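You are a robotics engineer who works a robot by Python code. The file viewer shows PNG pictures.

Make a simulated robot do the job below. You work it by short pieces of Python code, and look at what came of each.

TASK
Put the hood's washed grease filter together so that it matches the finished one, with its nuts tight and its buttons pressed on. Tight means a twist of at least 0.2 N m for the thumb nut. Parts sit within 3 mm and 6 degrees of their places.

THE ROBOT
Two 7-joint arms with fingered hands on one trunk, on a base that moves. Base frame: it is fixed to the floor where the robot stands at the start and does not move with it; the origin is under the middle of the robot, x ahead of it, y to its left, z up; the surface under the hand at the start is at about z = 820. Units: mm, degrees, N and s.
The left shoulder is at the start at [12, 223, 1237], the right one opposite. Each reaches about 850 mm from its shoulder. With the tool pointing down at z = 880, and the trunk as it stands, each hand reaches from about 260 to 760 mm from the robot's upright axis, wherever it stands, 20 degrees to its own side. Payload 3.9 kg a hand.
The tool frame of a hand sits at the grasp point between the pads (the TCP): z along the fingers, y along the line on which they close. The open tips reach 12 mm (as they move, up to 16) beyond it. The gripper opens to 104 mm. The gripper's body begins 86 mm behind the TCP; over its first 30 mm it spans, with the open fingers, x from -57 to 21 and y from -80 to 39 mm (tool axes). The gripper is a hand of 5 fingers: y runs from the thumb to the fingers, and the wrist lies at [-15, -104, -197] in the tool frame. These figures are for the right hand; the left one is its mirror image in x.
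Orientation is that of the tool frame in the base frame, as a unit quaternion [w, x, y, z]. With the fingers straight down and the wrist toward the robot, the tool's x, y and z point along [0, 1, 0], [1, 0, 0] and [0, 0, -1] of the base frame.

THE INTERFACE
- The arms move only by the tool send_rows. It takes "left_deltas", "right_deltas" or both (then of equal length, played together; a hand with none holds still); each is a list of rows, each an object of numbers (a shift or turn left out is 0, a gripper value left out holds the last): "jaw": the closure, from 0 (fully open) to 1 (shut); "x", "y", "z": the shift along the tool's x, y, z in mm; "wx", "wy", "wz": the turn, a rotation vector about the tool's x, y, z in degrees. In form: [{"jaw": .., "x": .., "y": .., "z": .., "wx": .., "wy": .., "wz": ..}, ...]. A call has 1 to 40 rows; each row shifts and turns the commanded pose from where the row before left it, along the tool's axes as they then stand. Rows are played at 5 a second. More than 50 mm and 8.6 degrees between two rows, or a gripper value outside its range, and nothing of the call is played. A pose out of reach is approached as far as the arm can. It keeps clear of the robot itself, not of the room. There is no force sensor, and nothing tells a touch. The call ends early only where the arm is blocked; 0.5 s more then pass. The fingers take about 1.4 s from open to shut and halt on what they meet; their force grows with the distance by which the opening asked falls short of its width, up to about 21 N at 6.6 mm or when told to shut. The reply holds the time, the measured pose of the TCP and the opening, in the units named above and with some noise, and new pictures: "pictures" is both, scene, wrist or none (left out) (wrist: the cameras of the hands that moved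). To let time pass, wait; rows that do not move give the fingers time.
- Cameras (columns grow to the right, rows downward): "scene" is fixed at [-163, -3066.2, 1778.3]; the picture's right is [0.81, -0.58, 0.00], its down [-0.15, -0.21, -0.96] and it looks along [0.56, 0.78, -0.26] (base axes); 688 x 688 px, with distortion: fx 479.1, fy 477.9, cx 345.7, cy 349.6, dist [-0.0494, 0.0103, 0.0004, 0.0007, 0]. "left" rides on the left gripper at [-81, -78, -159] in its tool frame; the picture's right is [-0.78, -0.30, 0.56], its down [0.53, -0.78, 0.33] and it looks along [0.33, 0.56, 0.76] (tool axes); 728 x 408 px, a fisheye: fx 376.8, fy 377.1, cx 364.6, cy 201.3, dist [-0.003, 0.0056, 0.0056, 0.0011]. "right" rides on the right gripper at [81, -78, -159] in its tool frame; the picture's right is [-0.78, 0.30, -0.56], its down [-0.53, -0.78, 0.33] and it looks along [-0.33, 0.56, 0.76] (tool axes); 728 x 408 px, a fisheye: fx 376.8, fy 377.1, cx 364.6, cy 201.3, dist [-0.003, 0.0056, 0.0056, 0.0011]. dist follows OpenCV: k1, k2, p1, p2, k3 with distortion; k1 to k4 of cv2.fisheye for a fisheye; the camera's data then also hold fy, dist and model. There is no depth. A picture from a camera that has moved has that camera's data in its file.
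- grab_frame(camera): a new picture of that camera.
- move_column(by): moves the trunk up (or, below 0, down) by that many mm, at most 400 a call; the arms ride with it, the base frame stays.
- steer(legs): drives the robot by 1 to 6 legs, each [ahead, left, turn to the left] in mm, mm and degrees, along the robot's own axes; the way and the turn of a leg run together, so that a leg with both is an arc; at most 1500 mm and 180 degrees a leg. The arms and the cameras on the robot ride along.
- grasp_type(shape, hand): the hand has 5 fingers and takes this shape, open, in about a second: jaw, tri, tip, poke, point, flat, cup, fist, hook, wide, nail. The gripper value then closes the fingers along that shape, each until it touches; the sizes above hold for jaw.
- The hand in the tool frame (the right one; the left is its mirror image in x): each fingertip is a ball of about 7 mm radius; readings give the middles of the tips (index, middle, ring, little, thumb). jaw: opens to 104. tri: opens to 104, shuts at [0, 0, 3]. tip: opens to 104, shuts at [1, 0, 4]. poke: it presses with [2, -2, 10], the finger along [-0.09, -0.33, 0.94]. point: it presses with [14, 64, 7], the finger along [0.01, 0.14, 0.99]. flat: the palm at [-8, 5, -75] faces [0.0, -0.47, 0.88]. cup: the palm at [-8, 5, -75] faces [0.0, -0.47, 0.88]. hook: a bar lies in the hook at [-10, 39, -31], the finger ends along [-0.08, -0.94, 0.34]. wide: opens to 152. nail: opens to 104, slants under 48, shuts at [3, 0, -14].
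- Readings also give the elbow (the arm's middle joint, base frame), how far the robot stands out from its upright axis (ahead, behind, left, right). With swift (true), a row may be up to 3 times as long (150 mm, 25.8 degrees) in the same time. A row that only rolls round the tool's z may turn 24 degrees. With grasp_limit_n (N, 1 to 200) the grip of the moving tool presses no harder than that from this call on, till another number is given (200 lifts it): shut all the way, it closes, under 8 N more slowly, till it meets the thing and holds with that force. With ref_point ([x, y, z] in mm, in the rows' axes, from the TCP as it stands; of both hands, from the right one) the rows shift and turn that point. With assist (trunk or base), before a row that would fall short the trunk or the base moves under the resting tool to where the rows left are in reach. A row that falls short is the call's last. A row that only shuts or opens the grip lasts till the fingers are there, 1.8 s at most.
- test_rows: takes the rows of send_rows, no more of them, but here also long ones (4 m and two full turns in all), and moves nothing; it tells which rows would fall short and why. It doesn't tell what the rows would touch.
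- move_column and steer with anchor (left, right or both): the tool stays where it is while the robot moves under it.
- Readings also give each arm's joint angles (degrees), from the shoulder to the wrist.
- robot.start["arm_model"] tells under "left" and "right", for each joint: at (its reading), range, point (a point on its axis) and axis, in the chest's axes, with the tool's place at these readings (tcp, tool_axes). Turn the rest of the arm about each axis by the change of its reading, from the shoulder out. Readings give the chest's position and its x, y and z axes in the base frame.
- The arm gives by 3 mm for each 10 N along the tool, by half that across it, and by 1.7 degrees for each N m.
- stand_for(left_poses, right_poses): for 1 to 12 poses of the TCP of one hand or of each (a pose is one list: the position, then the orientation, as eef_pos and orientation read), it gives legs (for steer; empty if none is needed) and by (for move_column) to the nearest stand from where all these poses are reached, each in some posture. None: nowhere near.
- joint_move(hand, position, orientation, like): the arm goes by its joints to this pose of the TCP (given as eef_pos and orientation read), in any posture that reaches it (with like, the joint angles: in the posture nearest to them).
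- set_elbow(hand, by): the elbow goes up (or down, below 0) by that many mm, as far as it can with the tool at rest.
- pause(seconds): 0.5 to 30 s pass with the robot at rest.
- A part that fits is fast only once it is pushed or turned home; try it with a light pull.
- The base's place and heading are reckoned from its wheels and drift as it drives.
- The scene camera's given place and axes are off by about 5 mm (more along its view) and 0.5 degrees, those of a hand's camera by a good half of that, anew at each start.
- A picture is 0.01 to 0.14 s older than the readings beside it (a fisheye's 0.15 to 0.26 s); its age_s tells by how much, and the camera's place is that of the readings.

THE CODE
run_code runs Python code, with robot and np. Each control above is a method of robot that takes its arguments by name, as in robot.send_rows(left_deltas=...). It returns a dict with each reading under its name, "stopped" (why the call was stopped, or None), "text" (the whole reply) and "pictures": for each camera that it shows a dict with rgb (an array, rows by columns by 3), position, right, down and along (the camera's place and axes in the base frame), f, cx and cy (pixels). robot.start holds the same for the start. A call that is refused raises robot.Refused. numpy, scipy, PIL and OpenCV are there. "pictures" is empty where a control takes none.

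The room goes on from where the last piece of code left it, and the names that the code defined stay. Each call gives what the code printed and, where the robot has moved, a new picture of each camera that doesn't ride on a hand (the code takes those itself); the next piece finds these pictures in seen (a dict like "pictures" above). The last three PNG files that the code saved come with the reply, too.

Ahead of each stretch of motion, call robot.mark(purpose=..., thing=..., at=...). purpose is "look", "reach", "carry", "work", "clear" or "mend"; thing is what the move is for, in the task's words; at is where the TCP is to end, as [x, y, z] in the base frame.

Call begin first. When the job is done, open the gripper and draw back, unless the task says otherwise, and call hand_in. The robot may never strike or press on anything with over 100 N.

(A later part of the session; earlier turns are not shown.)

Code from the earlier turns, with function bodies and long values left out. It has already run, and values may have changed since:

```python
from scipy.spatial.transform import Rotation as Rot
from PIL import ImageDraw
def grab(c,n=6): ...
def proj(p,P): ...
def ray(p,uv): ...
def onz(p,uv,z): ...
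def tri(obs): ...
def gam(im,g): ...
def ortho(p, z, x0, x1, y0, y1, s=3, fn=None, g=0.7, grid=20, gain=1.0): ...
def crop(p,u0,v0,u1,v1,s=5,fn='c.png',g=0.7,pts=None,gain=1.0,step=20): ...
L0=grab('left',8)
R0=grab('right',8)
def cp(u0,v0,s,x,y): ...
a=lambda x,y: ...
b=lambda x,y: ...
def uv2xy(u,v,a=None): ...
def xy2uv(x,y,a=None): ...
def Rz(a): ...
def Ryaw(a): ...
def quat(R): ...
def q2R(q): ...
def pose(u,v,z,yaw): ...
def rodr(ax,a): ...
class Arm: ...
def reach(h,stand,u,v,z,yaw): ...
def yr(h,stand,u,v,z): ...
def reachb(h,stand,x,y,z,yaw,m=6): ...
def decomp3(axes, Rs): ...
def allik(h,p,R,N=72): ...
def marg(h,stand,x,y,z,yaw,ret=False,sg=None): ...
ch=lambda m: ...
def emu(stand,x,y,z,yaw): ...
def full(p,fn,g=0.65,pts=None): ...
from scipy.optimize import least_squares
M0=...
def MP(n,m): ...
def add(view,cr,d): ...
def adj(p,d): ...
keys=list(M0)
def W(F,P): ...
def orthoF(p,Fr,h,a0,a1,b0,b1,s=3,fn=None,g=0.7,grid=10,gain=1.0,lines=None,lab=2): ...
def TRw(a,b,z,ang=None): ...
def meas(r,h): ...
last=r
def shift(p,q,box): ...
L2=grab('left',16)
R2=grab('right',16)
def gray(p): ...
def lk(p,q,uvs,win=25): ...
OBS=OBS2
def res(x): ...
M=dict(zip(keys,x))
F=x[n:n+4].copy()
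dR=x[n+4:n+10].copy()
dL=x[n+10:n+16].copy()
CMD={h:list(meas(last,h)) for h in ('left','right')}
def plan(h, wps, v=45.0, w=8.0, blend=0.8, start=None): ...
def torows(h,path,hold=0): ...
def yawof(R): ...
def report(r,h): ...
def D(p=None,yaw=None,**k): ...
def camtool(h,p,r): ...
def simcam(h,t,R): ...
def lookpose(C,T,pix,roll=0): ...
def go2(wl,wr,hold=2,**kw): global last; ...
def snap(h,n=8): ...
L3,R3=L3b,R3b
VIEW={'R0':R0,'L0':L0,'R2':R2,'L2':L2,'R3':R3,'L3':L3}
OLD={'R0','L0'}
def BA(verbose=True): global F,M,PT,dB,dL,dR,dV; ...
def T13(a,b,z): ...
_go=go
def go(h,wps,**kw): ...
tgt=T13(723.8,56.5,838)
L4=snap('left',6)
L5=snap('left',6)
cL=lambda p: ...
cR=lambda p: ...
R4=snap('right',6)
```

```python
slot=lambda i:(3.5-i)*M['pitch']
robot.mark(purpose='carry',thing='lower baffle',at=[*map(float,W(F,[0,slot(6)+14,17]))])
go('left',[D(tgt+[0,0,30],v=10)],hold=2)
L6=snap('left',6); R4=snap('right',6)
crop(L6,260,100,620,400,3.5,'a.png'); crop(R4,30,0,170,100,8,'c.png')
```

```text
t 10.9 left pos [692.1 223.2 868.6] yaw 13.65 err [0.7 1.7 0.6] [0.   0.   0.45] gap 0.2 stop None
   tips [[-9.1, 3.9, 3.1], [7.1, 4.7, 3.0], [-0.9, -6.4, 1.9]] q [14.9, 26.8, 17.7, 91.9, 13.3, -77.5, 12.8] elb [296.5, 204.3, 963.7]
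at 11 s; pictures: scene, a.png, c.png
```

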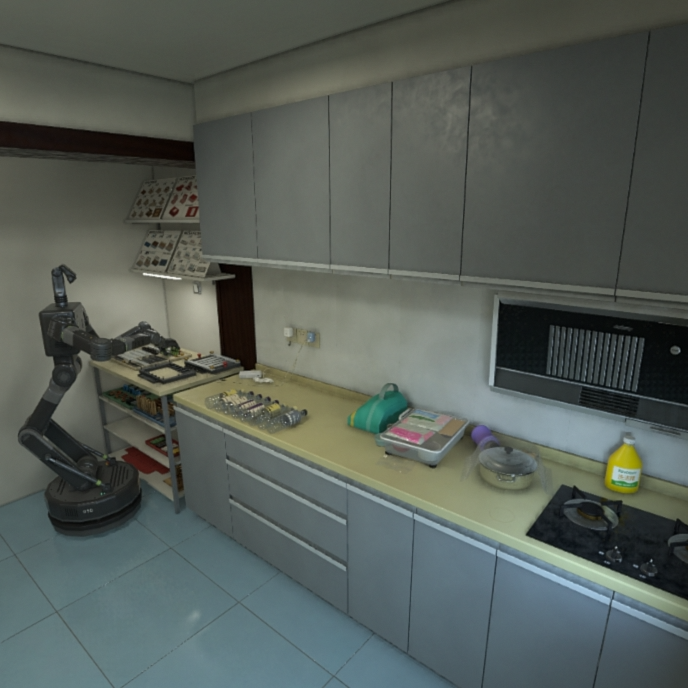

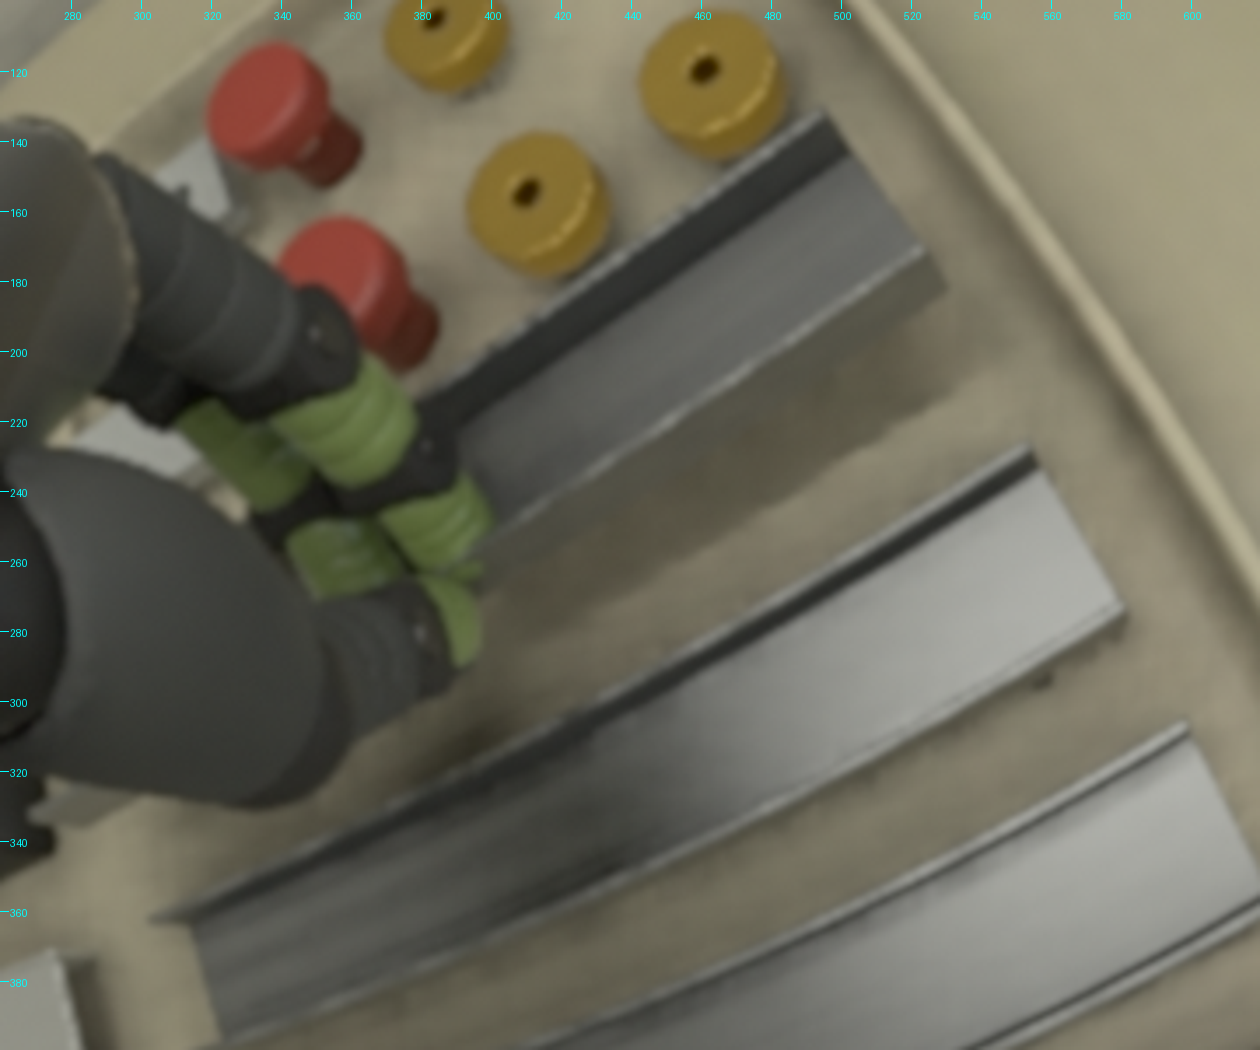

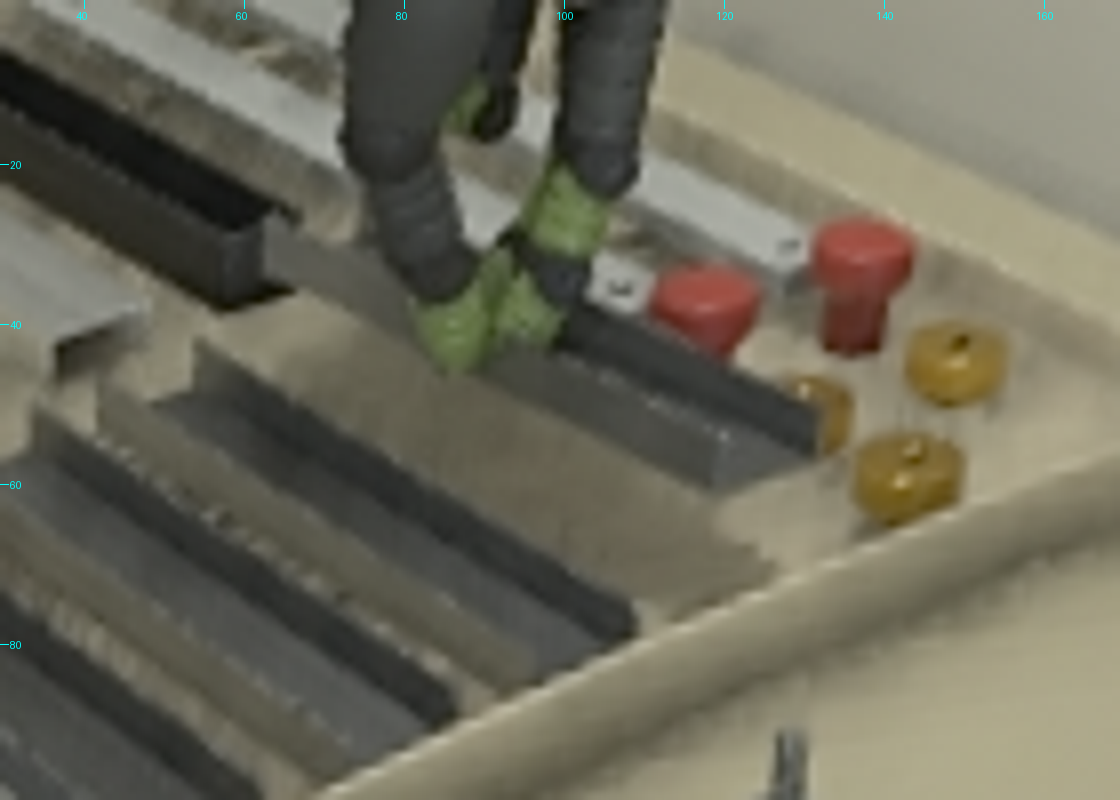

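```python
def Fw(a,b,h): return W(F,[a,b,h])
CMD['left']=list(meas(last,'left'))
hv=Fw(0,slot(6)+13.5,42); yw=F[3]-90
p0=CMD['left'][0]
wp=[D(p0+[-5,-25,32],9,v=30),D(hv+[-4,30,35],yw+6),D(hv,yw,v=25)]
t=go('left',wp,test=True)
if 'every row is in reach' in t:
    go('left',wp,hold=2)
    L7=snap('left',8); R5=snap('right',8)
    full(L7,'a.png',g=.6); crop(R5,60,100,340,380,4.5,'b.png',g=.55)
```

```text
16 rows: every row is in reach
left fingertips at the last pose, as now bent (base frame): [[616.0, -233.0, 862.0], [632.0, -229.0, 863.0], [648.0, -217.0, 932.0], [659.0, -213.0, 936.0], [622.0, -220.0, 864.0]]
t 14.6 left pos [ 624.3 -226.1  866.3] yaw -79.09 err [-3.3 -0.5  1.4] [ 0.1   0.13 -0.52] gap 0.2 stop None
   tips [[-8.1, 4.7, 4.4], [8.2, 5.3, 4.5], [-0.9, -6.4, 1.9]] q [40.6, 12.4, -32.2, 75.6, 50.9, -74.4, -35.0] elb [400.6, 81.0, 1004.2]
at 15 s; pictures: scene, a.png, b.png
```

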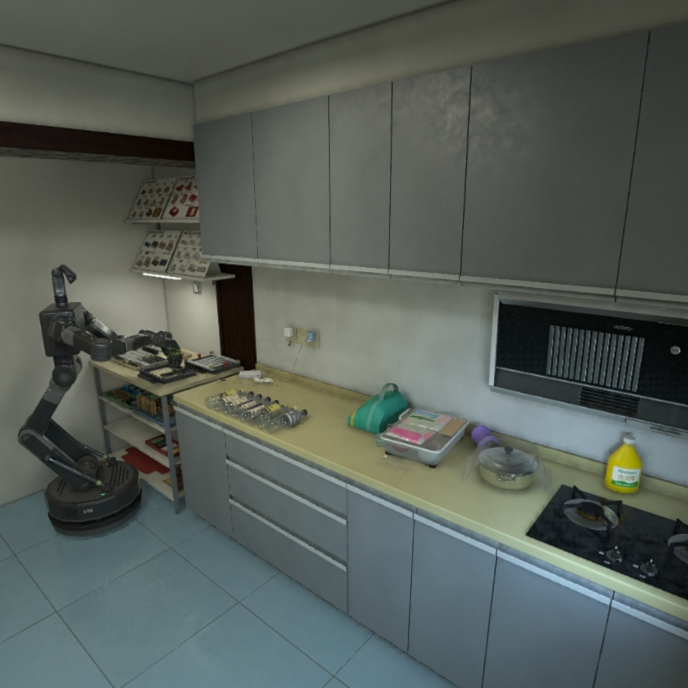

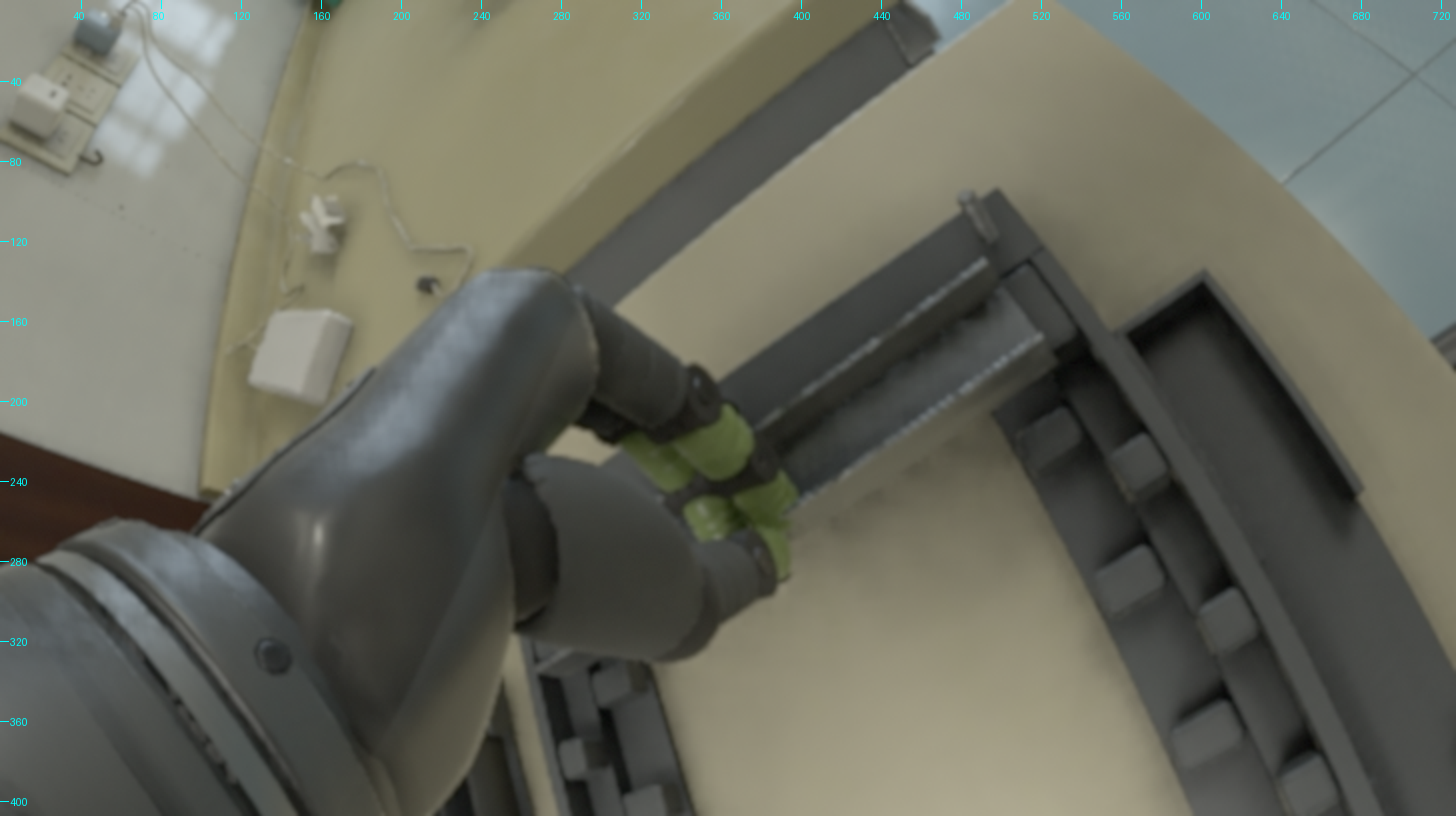

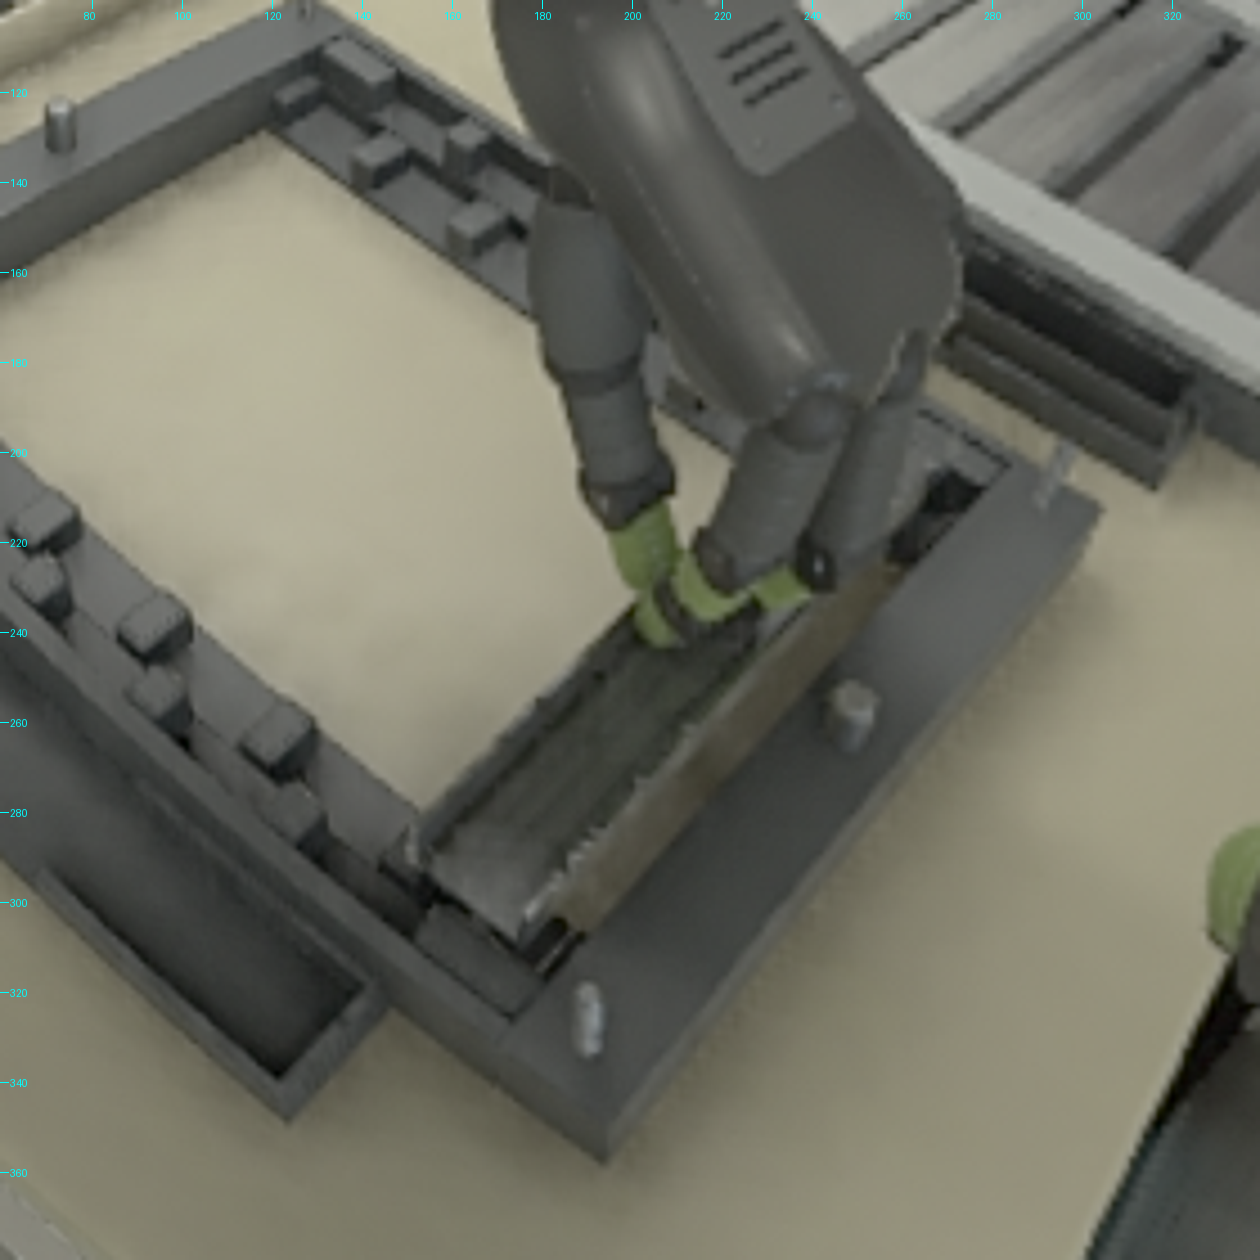

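```python
L7=snap('left',12); R5=snap('right',12)
crop(L7,460,80,700,260,6,'a.png',g=.5,gain=1.3,step=10)
crop(L7,250,250,728,408,3,'b.png',g=.5,gain=1.3)
crop(R5,130,190,310,365,8,'c.png',g=.5,gain=1.2,step=10)
```

```text
at 15 s; pictures: a.png, b.png, c.png
```

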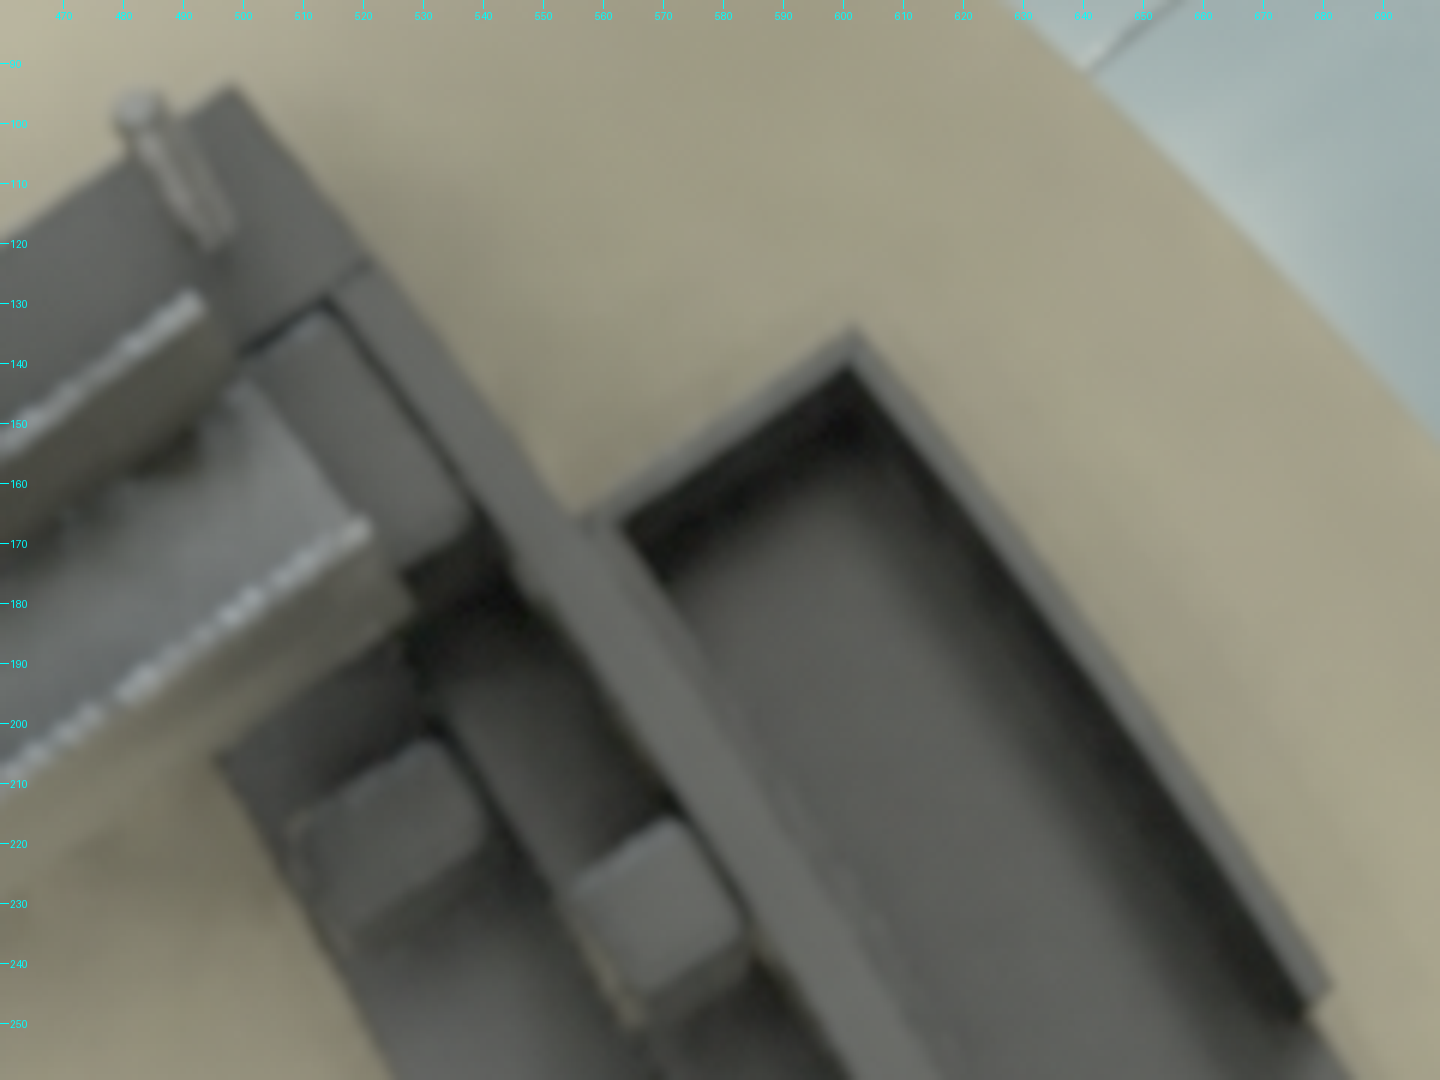

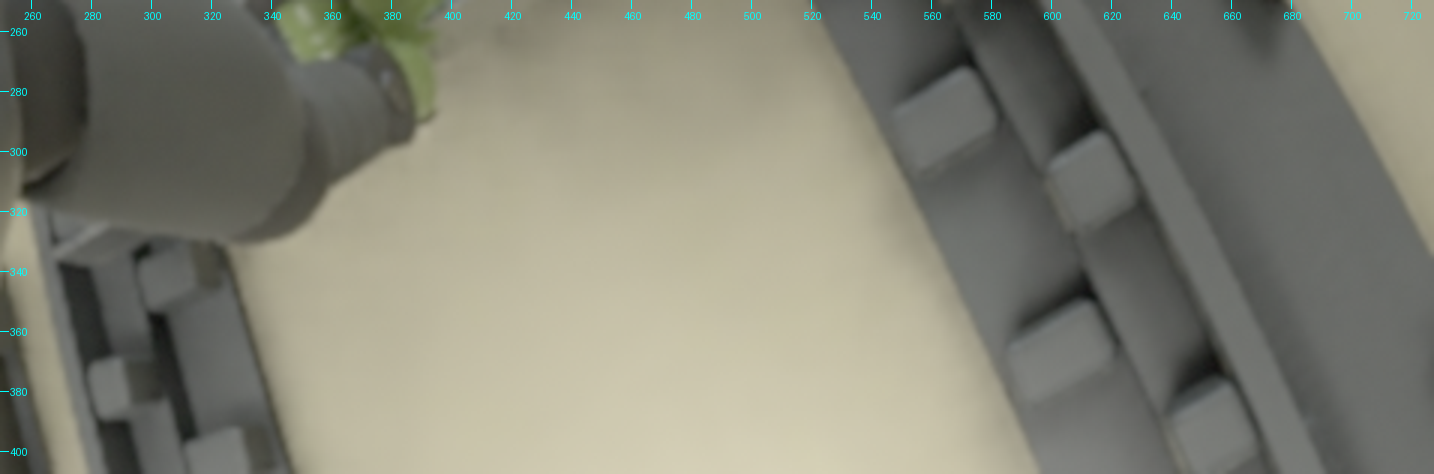

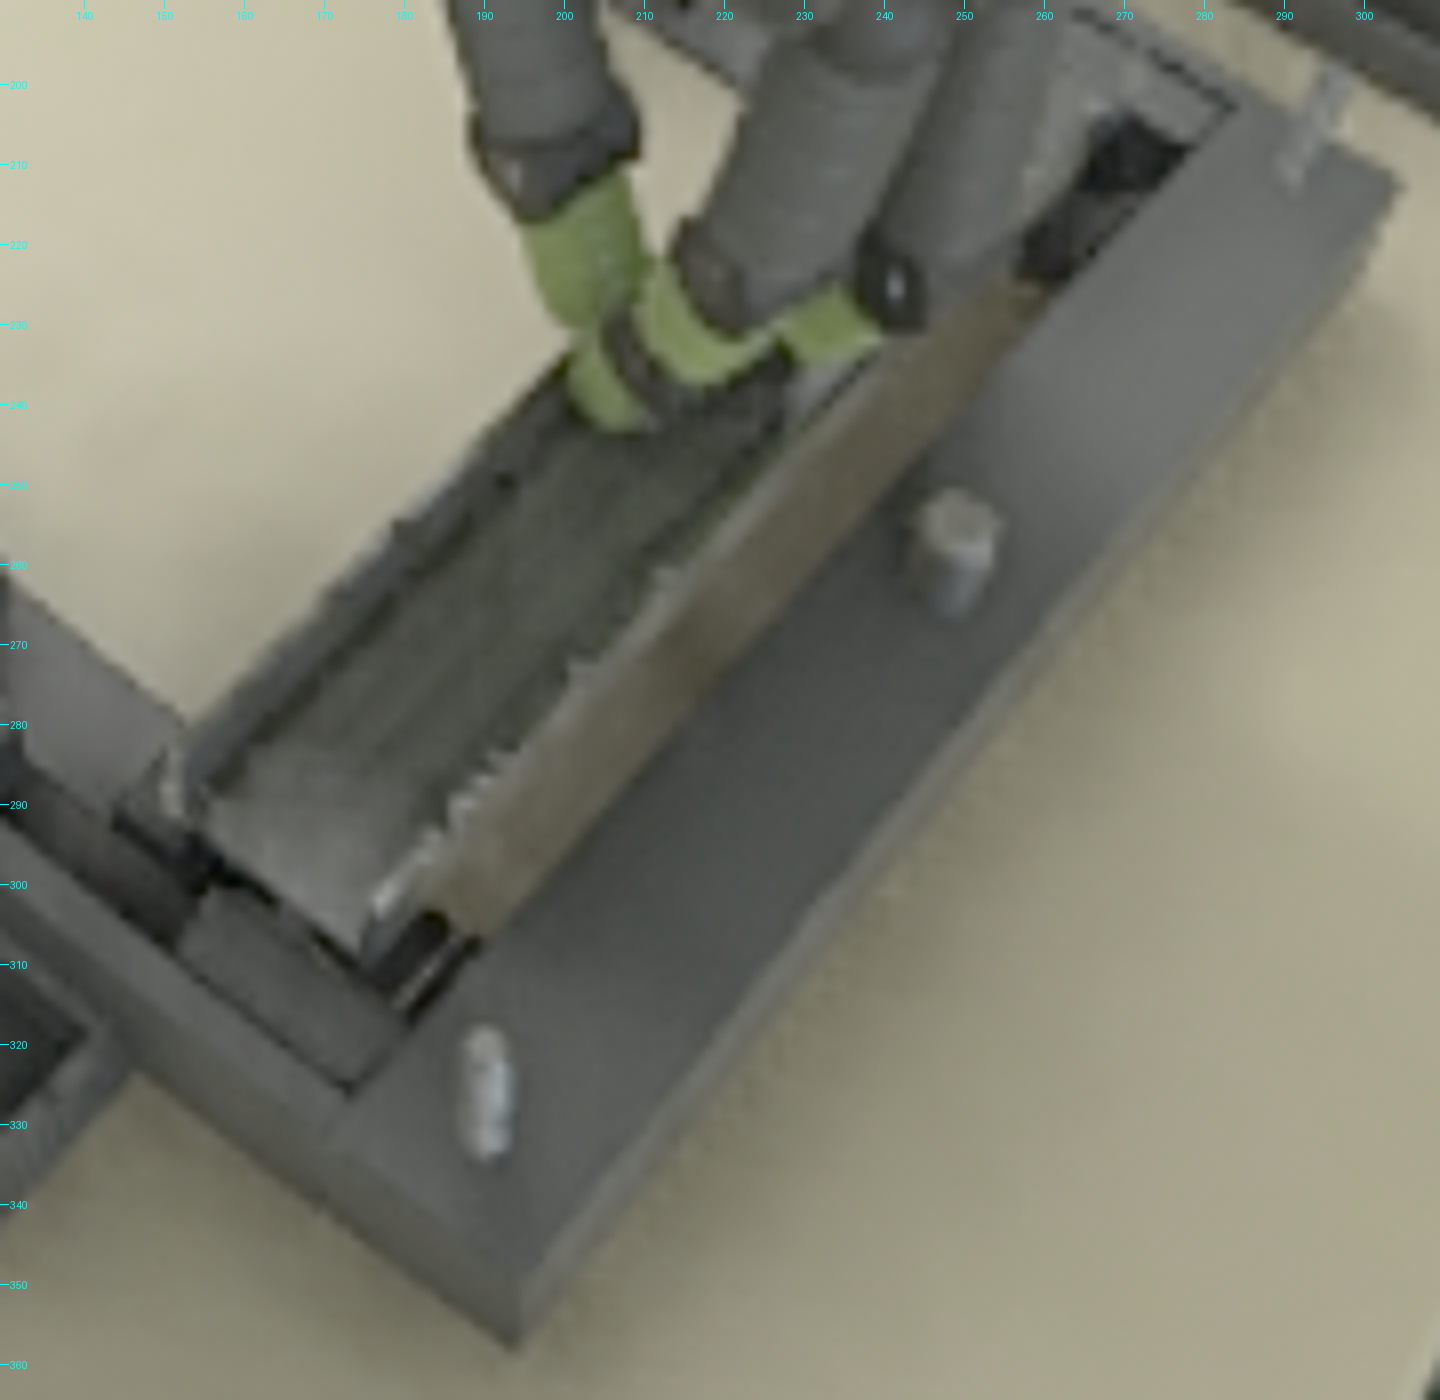

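```python
VIEW['L7']=L7; VIEW['R5']=R5
add('L7',(460,80,6),{'corner:NR':(232,84),'studt:NR':(140,110),'studb:NR':(212,230),'railo:NR':(374,256),'raili:NR':(326,292),'seat:R':(854,322),'ut:N:4':(656,900),'lt:N:5':(390,826)})
add('L7',(250,250,3),{'lt:N:4':(944,117),'lt:N:3':(1061,346),'ut:N:3':(1093,175),'ut:N:2':(1214,422),'lt:F:5':(167,280),'ut:F:4':(108,388)})
for v,k,uv in list(OBS):
    if v=='R3' and k in ('corner:FR','cornerb:NR','studt:NR','raili:NR','seat:R','lt:N:4','studt:FL','pint:L','ledge:FL','lt:F:1','lt:F:2','studt:NL','lt:N:1','raili:NL'):
        OBS.append(('R5',k,lk(R3,R5,[uv],21)[0]))
BA()
cL=lambda p:adj(p,dL); cR=lambda p:adj(p,dR)
def cV(n): return adj(VIEW[n],(dR if n[0]=='R' else dL)+dV[n])
def toF(P): return (np.asarray(P)-F[:3])@Rz(F[3])
def fitpose(pts,lines,x0,sig=(20,20,20,8,8,8)):
    # pose in frame coords: centre, rotvec deg. pts: (cam,model pt,uv); lines:(cam,P,Q,uv)
    def T(x,P): return W(F,np.asarray(P,float)@Rot.from_rotvec(np.radians(x[3:])).as_matrix().T+x[:3])
    def res(x):
        r=[(proj(c,T(x,P))-uv)/.6 for c,P,uv in pts]; r=list(np.ravel(r))
        for c,P,Q,uv in lines:
            nrm=np.cross(T(x,P)-c['position'],T(x,Q)-c['position']); r.append(nrm@ray(c,uv)/np.linalg.norm(nrm)*377/.6)
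        return np.r_[r,(x-x0)/np.array(sig)]
    s=least_squares(res,np.array(x0,float),loss='soft_l1'); sd=np.sqrt(np.diag(np.linalg.inv(s.jac.T@s.jac)))
    print('pose',s.x.round(2),'sd',sd.round(2),'res',(res(s.x)[:-6]*.6).round(1)); return s.x
cl,cr=cV('L7'),cV('R5'); a=lambda x,y:cp(460,80,6,x,y); b=lambda x,y:cp(130,190,8,x,y)
Lh,Wh,Hh=89,14.1,14
pts=[(cl,[-Lh,-Wh,Hh],a(197,296)),(cl,[-Lh,Wh,Hh],a(366,522)),(cl,[-Lh,Wh+.7,0],a(415,603)),(cl,[-Lh,-Wh+.7,1.5],a(245,378)),(cl,[Lh,Wh,Hh],cp(250,250,3,52,257)),(cr,[-Lh,Wh,Hh],b(172,750)),(cr,[-Lh,-Wh,Hh],b(378,908))]
lines=[(cl,[-Lh,-Wh,Hh],[Lh,-Wh,Hh],a(0,440)),(cl,[-Lh,Wh,Hh],[Lh,Wh,Hh],a(0,772)),(cr,[-Lh,Wh+.7,Hh],[Lh,Wh+.7,Hh],b(500,415)),(cr,[-Lh,Wh+.7,Hh],[Lh,Wh+.7,Hh],b(250,665)),(cr,[-Lh,-Wh,Hh],[Lh,-Wh,Hh],b(790,465)),(cr,[-Lh,-Wh,Hh],[Lh,-Wh,Hh],b(470,800))]
xb=fitpose(pts,lines,np.array([0,-110,28,0,0,0.]))
print(toF(L7['tcp']),yawof(L7['Rt'])-F[3],slot(6))
```

```text
{'La': 109.1, 'Lb': 159.1, 'H': 21.8, 'w': 27.3, 't': 6.0, 'Li': 69.9, 'h1': 0.9, 'sa': 97.7, 'sb': 145.6, 'sh': 21.7, 'ph': 13.9, 'pitch': 43.9, 'ta': 81.1, 'th': 11.0, 'ua': 97.4, 'uh': 21.3, 'seatA': 144.4, 'seatB': 103.2, 'seatH': 12.4}
F [ 608.3  -130.76  821.39   11.52] [0.54 0.54 1.4  0.13] 
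dR [-1.02  1.24  0.24 -0.19  0.3  -0.4 ] [1.18 1.03 1.09 0.1  0.1  0.12] 
dL [-0.77  2.24 -1.39 -0.3   0.2  -0.44] [1.03 0.8  0.94 0.11 0.12 0.12] dB [1.54 2.93 0.1 ]
dV {'L0': [-0.01, 0.01, 0.01, -0.01, -0.01, 0.0], 'L2': [0.07, 0.02, -0.09, -0.01, 0.01, 0.03], 'L3': [-0.01, -0.08, 0.08, 0.03, -0.0, -0.02], 'L7': [-0.05, 0.07, -0.01, -0.02, 0.0, -0.02], 'R0': [0.03, 0.01, -0.01, -0.01, 0.01, 0.0], 'R2': [0.0, 0.03, 0.11, 0.01, 0.01, -0.05], 'R3': [0.06, -0.03, 0.09, -0.04, 0.04, -0.01], 'R5': [-0.12, 0.0, -0.23, 0.03, -0.06, 0.04]}
3.6480994211209894 [('R2', 'ledge:NR', [-0.4, 1.1]), ('R0', 'studb:FL', [-1.4, 0.1]), ('R3', '*nutC', [-1.1, 0.5]), ('R3', 'seat:R', [-1.4, -0.1]), ('L7', 'lt:F:5', [-0.0, -1.6]), ('R5', 'studt:NR', [-19.2, 67.1]), ('R5', 'cornerb:NR', [-0.2, -1.3]), ('R5', 'raili:NR', [-4.7, 12.9]), ('R5', 'seat:R', [4.7, 3.5])]
{'*b1fLt': [749.8, 147.2, 836.2], '*b1fRt': [749.7, -31.0, 837.9], '*b1nLt': [721.2, 146.4, 837.8], '*b1nRb': [722.1, -31.7, 824.2], '*b1nRt': [726.4, -31.7, 825.6], '*b2fLt': [701.4, 145.5, 837.2], '*b2fRt': [701.6, -31.4, 840.3], '*b2nLt': [673.0, 145.2, 838.7], '*b2nRt': [674.7, -32.2, 833.8], '*b3fRt': [654.7, -31.9, 839.7], '*b3nRt': [626.3, -32.5, 834.7], '*bar1R': [795.1, 98.3, 838.7], '*bar2R': [846.9, 92.5, 838.8], '*btn1': [789.4, 58.9, 853.3], '*btn2': [841.6, 59.1, 852.7], '*nutA': [790.5, 20.3, 839.5], '*nutB': [843.6, 21.1, 837.9], '*nutC': [790.2, -19.6, 840.3]}
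pose [  -3.42 -107.98   27.74    5.23    1.07    1.93] sd [0.16 0.55 0.36 0.99 0.27 0.34] res [-0.3  0.3  0.1 -0.6 -0.1 -0.1  0.1 -0.1  0.1 -1.1  0.9  0.   0.2 -0.1  0.2  1.   0.7 -0.1  2.6 -0.1]
[ -3.3687495  -96.61273356  44.90588764] -90.61635843832195 -109.7272636448993
at 15 s; pictures: none, as the robot has not moved
```

```python
OBS=[o for o in OBS if not (o[0]=='R5' and o[1] in ('studt:NR','raili:NR','seat:R','cornerb:NR'))]
add('R5',(130,190,8),{'cornerb:NR':(517,1350),'studt:NR':(487,1045),'raili:NR':(350,1092),'pint:R':(958,520)})
BA(False); print(F,dL,dR)
def overlay(p,segs,box,s,fn,g=.5,gain=1.2,cols=None):
    im=crop(p,*box,s,None,g,None,gain); d=ImageDraw.Draw(im)
    for i,sg in enumerate(segs):
        sg=np.array(sg,float); col=cols[i] if cols else (255,0,255)
        P=np.vstack([np.linspace(A,B,max(2,int(np.linalg.norm(B-A)/2.5)+1)) for A,B in zip(sg[:-1],sg[1:])]) if len(sg)>1 else sg
        for u,v in proj(p,P):
            x_=(u-box[0]+.5)*s-.5; y_=(v-box[1]+.5)*s-.5; d.ellipse([x_-1,y_-1,x_+1,y_+1],fill=col)
    im.save(fn)
def Tb(x,P): return W(F,np.asarray(P,float)@Rot.from_rotvec(np.radians(x[3:])).as_matrix().T+x[:3])
def chan(x,L=89,Wd=14.1,H=14):
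    return [Tb(x,s) for s in ([[-L,-Wd,H],[L,-Wd,H]],[[-L,Wd,H],[L,Wd,H]],[[-L,-Wd,H],[-L,-Wd,0],[-L,Wd,0],[-L,Wd,H]],[[L,-Wd,H],[L,-Wd,0],[L,Wd,0],[L,Wd,H]])]
def teeth(kind='lt'):
    out=[]
    for sa in (1,-1):
        if kind=='lt':
            for i in range(1,6):
                b_=(3-i)*M['pitch']; out.append(W(F,[[sa*a_,b_+db,M['th']] for a_,db in ((72,-6),(72,6),(90,6),(90,-6),(72,-6))]))
            for sb in (1,-1): out.append(W(F,[[sa*a_,sb*(3*M['pitch']-6),M['th']] for a_ in (72,90)]))
        else:
            for i in range(0,6):
                b_=(2.5-i)*M['pitch']; out.append(W(F,[[sa*a_,b_+db,M['uh']] for a_,db in ((91.5,-6),(91.5,6),(103,6),(103,-6),(91.5,-6))]))
    return out
cl,cr=cV('L7'),cV('R5')
pts=[(cl if i<5 else cr,P,uv) for i,(c,P,uv) in enumerate(pts)]; lines=[(cl if i<2 else cr,P,Q,uv) for i,(c,P,Q,uv) in enumerate(lines) if i!=4]
xb=fitpose(pts,lines,xb)
sg=chan(xb); tt=teeth()
overlay(cl,sg+tt,(250,100,600,360),4,'a.png',cols=[(255,0,255)]*4+[(0,255,0)]*len(tt))
overlay(cr,sg+tt,(130,180,300,330),8,'b.png',cols=[(255,0,255)]*4+[(0,255,0)]*len(tt))
```

```text
[ 608.2273548  -130.79284323  821.53296465   11.5085971 ] [-0.67926009  2.22505859 -1.33477205 -0.29415852  0.21219467 -0.42161264] [-0.91415562  1.03858193  0.33818503 -0.21910859  0.28669174 -0.40891617]
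pose [  -3.39 -107.71   27.69    5.3     1.08    2.05] sd [0.16 0.38 0.34 1.01 0.26 0.21] res [-0.4  0.3  0.1 -0.7 -0.1 -0.1 -0.  -0.1  0.  -0.5  0.6  0.1 -0.   0.   0.2  1.   0.9  0.1  0.1]
at 15 s; pictures: a.png, b.png
```

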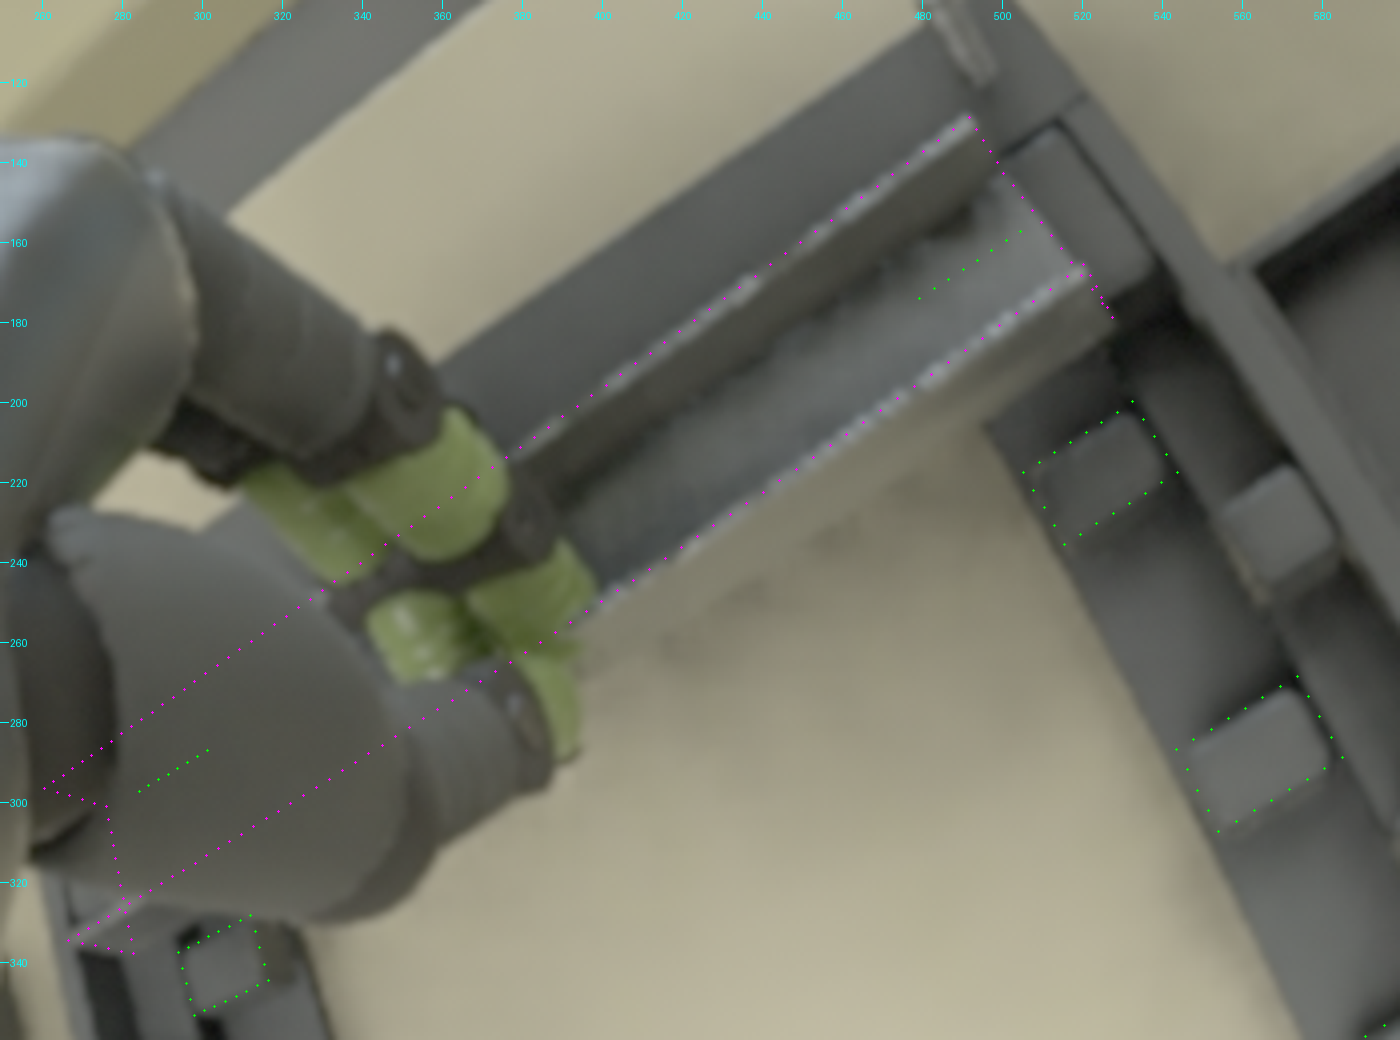

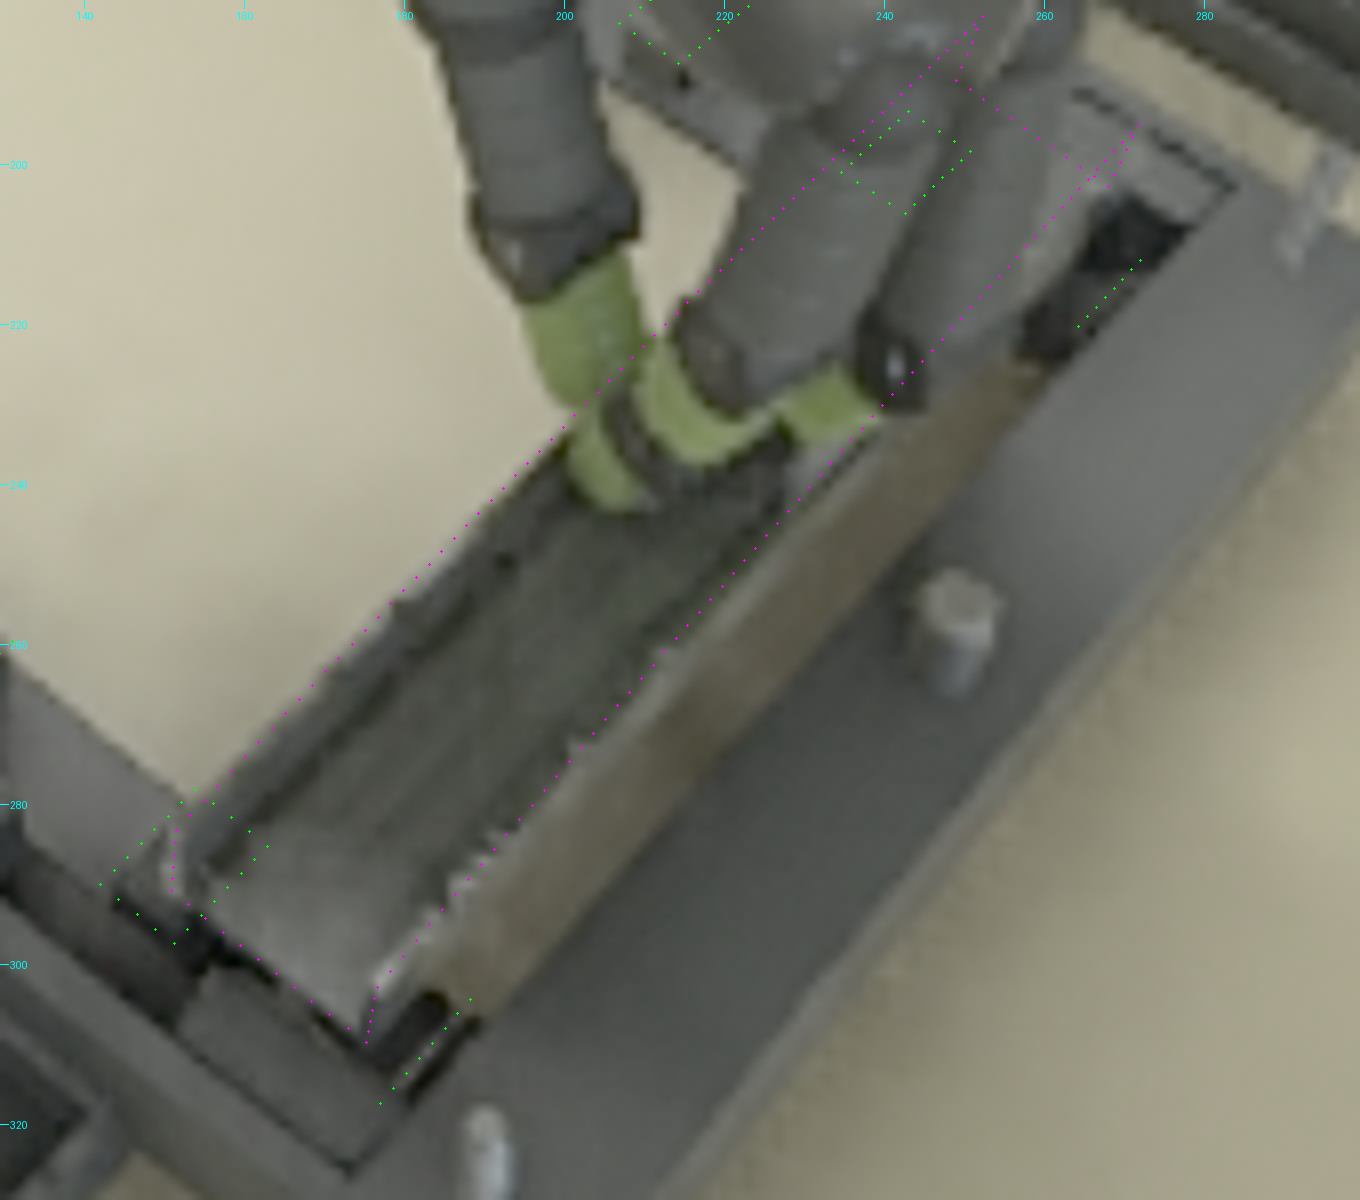

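```python
def rv(R): return np.degrees(Rot.from_matrix(R).as_rotvec())
def Rv(v): return Rot.from_rotvec(np.radians(v)).as_matrix()
# re-estimate the true commanded pose from free-air readings
PAIRS=[(np.array(L6['tcp']),L6['Rt'],np.array(L6['tcp']),L6['Rt']),(CMD['left'][0].copy(),CMD['left'][1].copy(),L7['tcp'],L7['Rt'])]
def resync(addnow=True,v=False):
    global PAIRS
    if addnow: PAIRS.append((CMD['left'][0].copy(),CMD['left'][1].copy(),*meas(last,'left')))
    c0=CMD['left'][0].copy(); PP=PAIRS[-40:]
    def res(x):
        G=Rv(x[3:]); return np.concatenate([np.r_[(G@(pc-c0)+c0+x[:3]-pm)/.6,rv(G@Rc@Rm.T)/.3] for pc,Rc,pm,Rm in PP])
    x=least_squares(res,np.zeros(6),loss='soft_l1').x; G=Rv(x[3:])
    PAIRS=[(G@(pc-c0)+c0+x[:3],G@Rc,pm,Rm) for pc,Rc,pm,Rm in PAIRS]
    CMD['left']=[c0+x[:3],G@CMD['left'][1]]
    pm,Rm=meas(last,'left')
    if v: print('resync',x.round(2),'err now',(pm-CMD['left'][0]).round(2),rv(Rm@CMD['left'][1].T).round(2))
resync(False,True)
def hold_in_tool(xb,snapL):
    Ro=Rz(F[3])@Rv(xb[3:]); po=W(F,xb[:3]); return snapL['Rt'].T@(po-snapL['tcp']),snapL['Rt'].T@Ro
def objpose(G,r=None):
    p,R=meas(last if r is None else r,'left'); return np.r_[toF(p+R@G[0]),rv(Rz(F[3]).T@R@G[1])]
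def tcp_for(G,xt,comp=True):
    R=Rz(F[3])@Rv(xt[3:])@G[1].T; p=W(F,xt[:3])-R@G[0]
    if comp:
        pm,Rm=meas(last,'left'); p=p-(pm-CMD['left'][0]); R=(Rm@CMD['left'][1].T).T@R
    return dict(p=p,R=R)
G=hold_in_tool(xb,L7); print(G[0].round(2),G[1].round(3))
go('left',[dict(tcp_for(G,[0,slot(6),24,0,0,0]),v=8,w=4),dict(tcp_for(G,[0,slot(6),13.5,0,0,0]),v=8)],hold=2)
print(objpose(G).round(2))
L8=snap('left',8); R6=snap('right',8)
def cN(p,n): return adj(p,(dR if n[0]=='R' else dL)+dV[n])
xb2=objpose(G); sg=chan(xb2)
overlay(cN(L8,'L7'),sg+tt,(250,100,600,360),4,'a.png',cols=[(255,0,255)]*4+[(0,255,0)]*len(tt))
overlay(cN(R6,'R5'),sg+tt,(130,180,300,330),8,'b.png',cols=[(255,0,255)]*4+[(0,255,0)]*len(tt))
```

```text
resync [-3.19 -0.04  1.27 -0.13  0.09 -0.39] err now [-0.12 -0.48  0.16] [ 0.23  0.04 -0.12]
[ 0.02 11.15 17.05] [[ 0.999 -0.045  0.02 ]
 [-0.047 -0.995  0.09 ]
 [ 0.016 -0.09  -0.996]]
t 16.9 left pos [ 628.7 -225.3  849.4] yaw -80.87 err [ 0.7  0.1 -1.5] [ 0.24 -0.14  0.21] gap 0.2 stop None
   tips [[-4.1, 4.2, 3.5], [5.8, 4.5, 3.6], [0.1, -5.6, 3.6]] q [37.6, 13.1, -30.3, 74.7, 54.4, -68.6, -42.0] elb [387.5, 87.4, 993.3]
[   1.09 -109.33   11.89   -0.03   -0.18    0.34]
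at 17 s; pictures: scene, a.png, b.png
```

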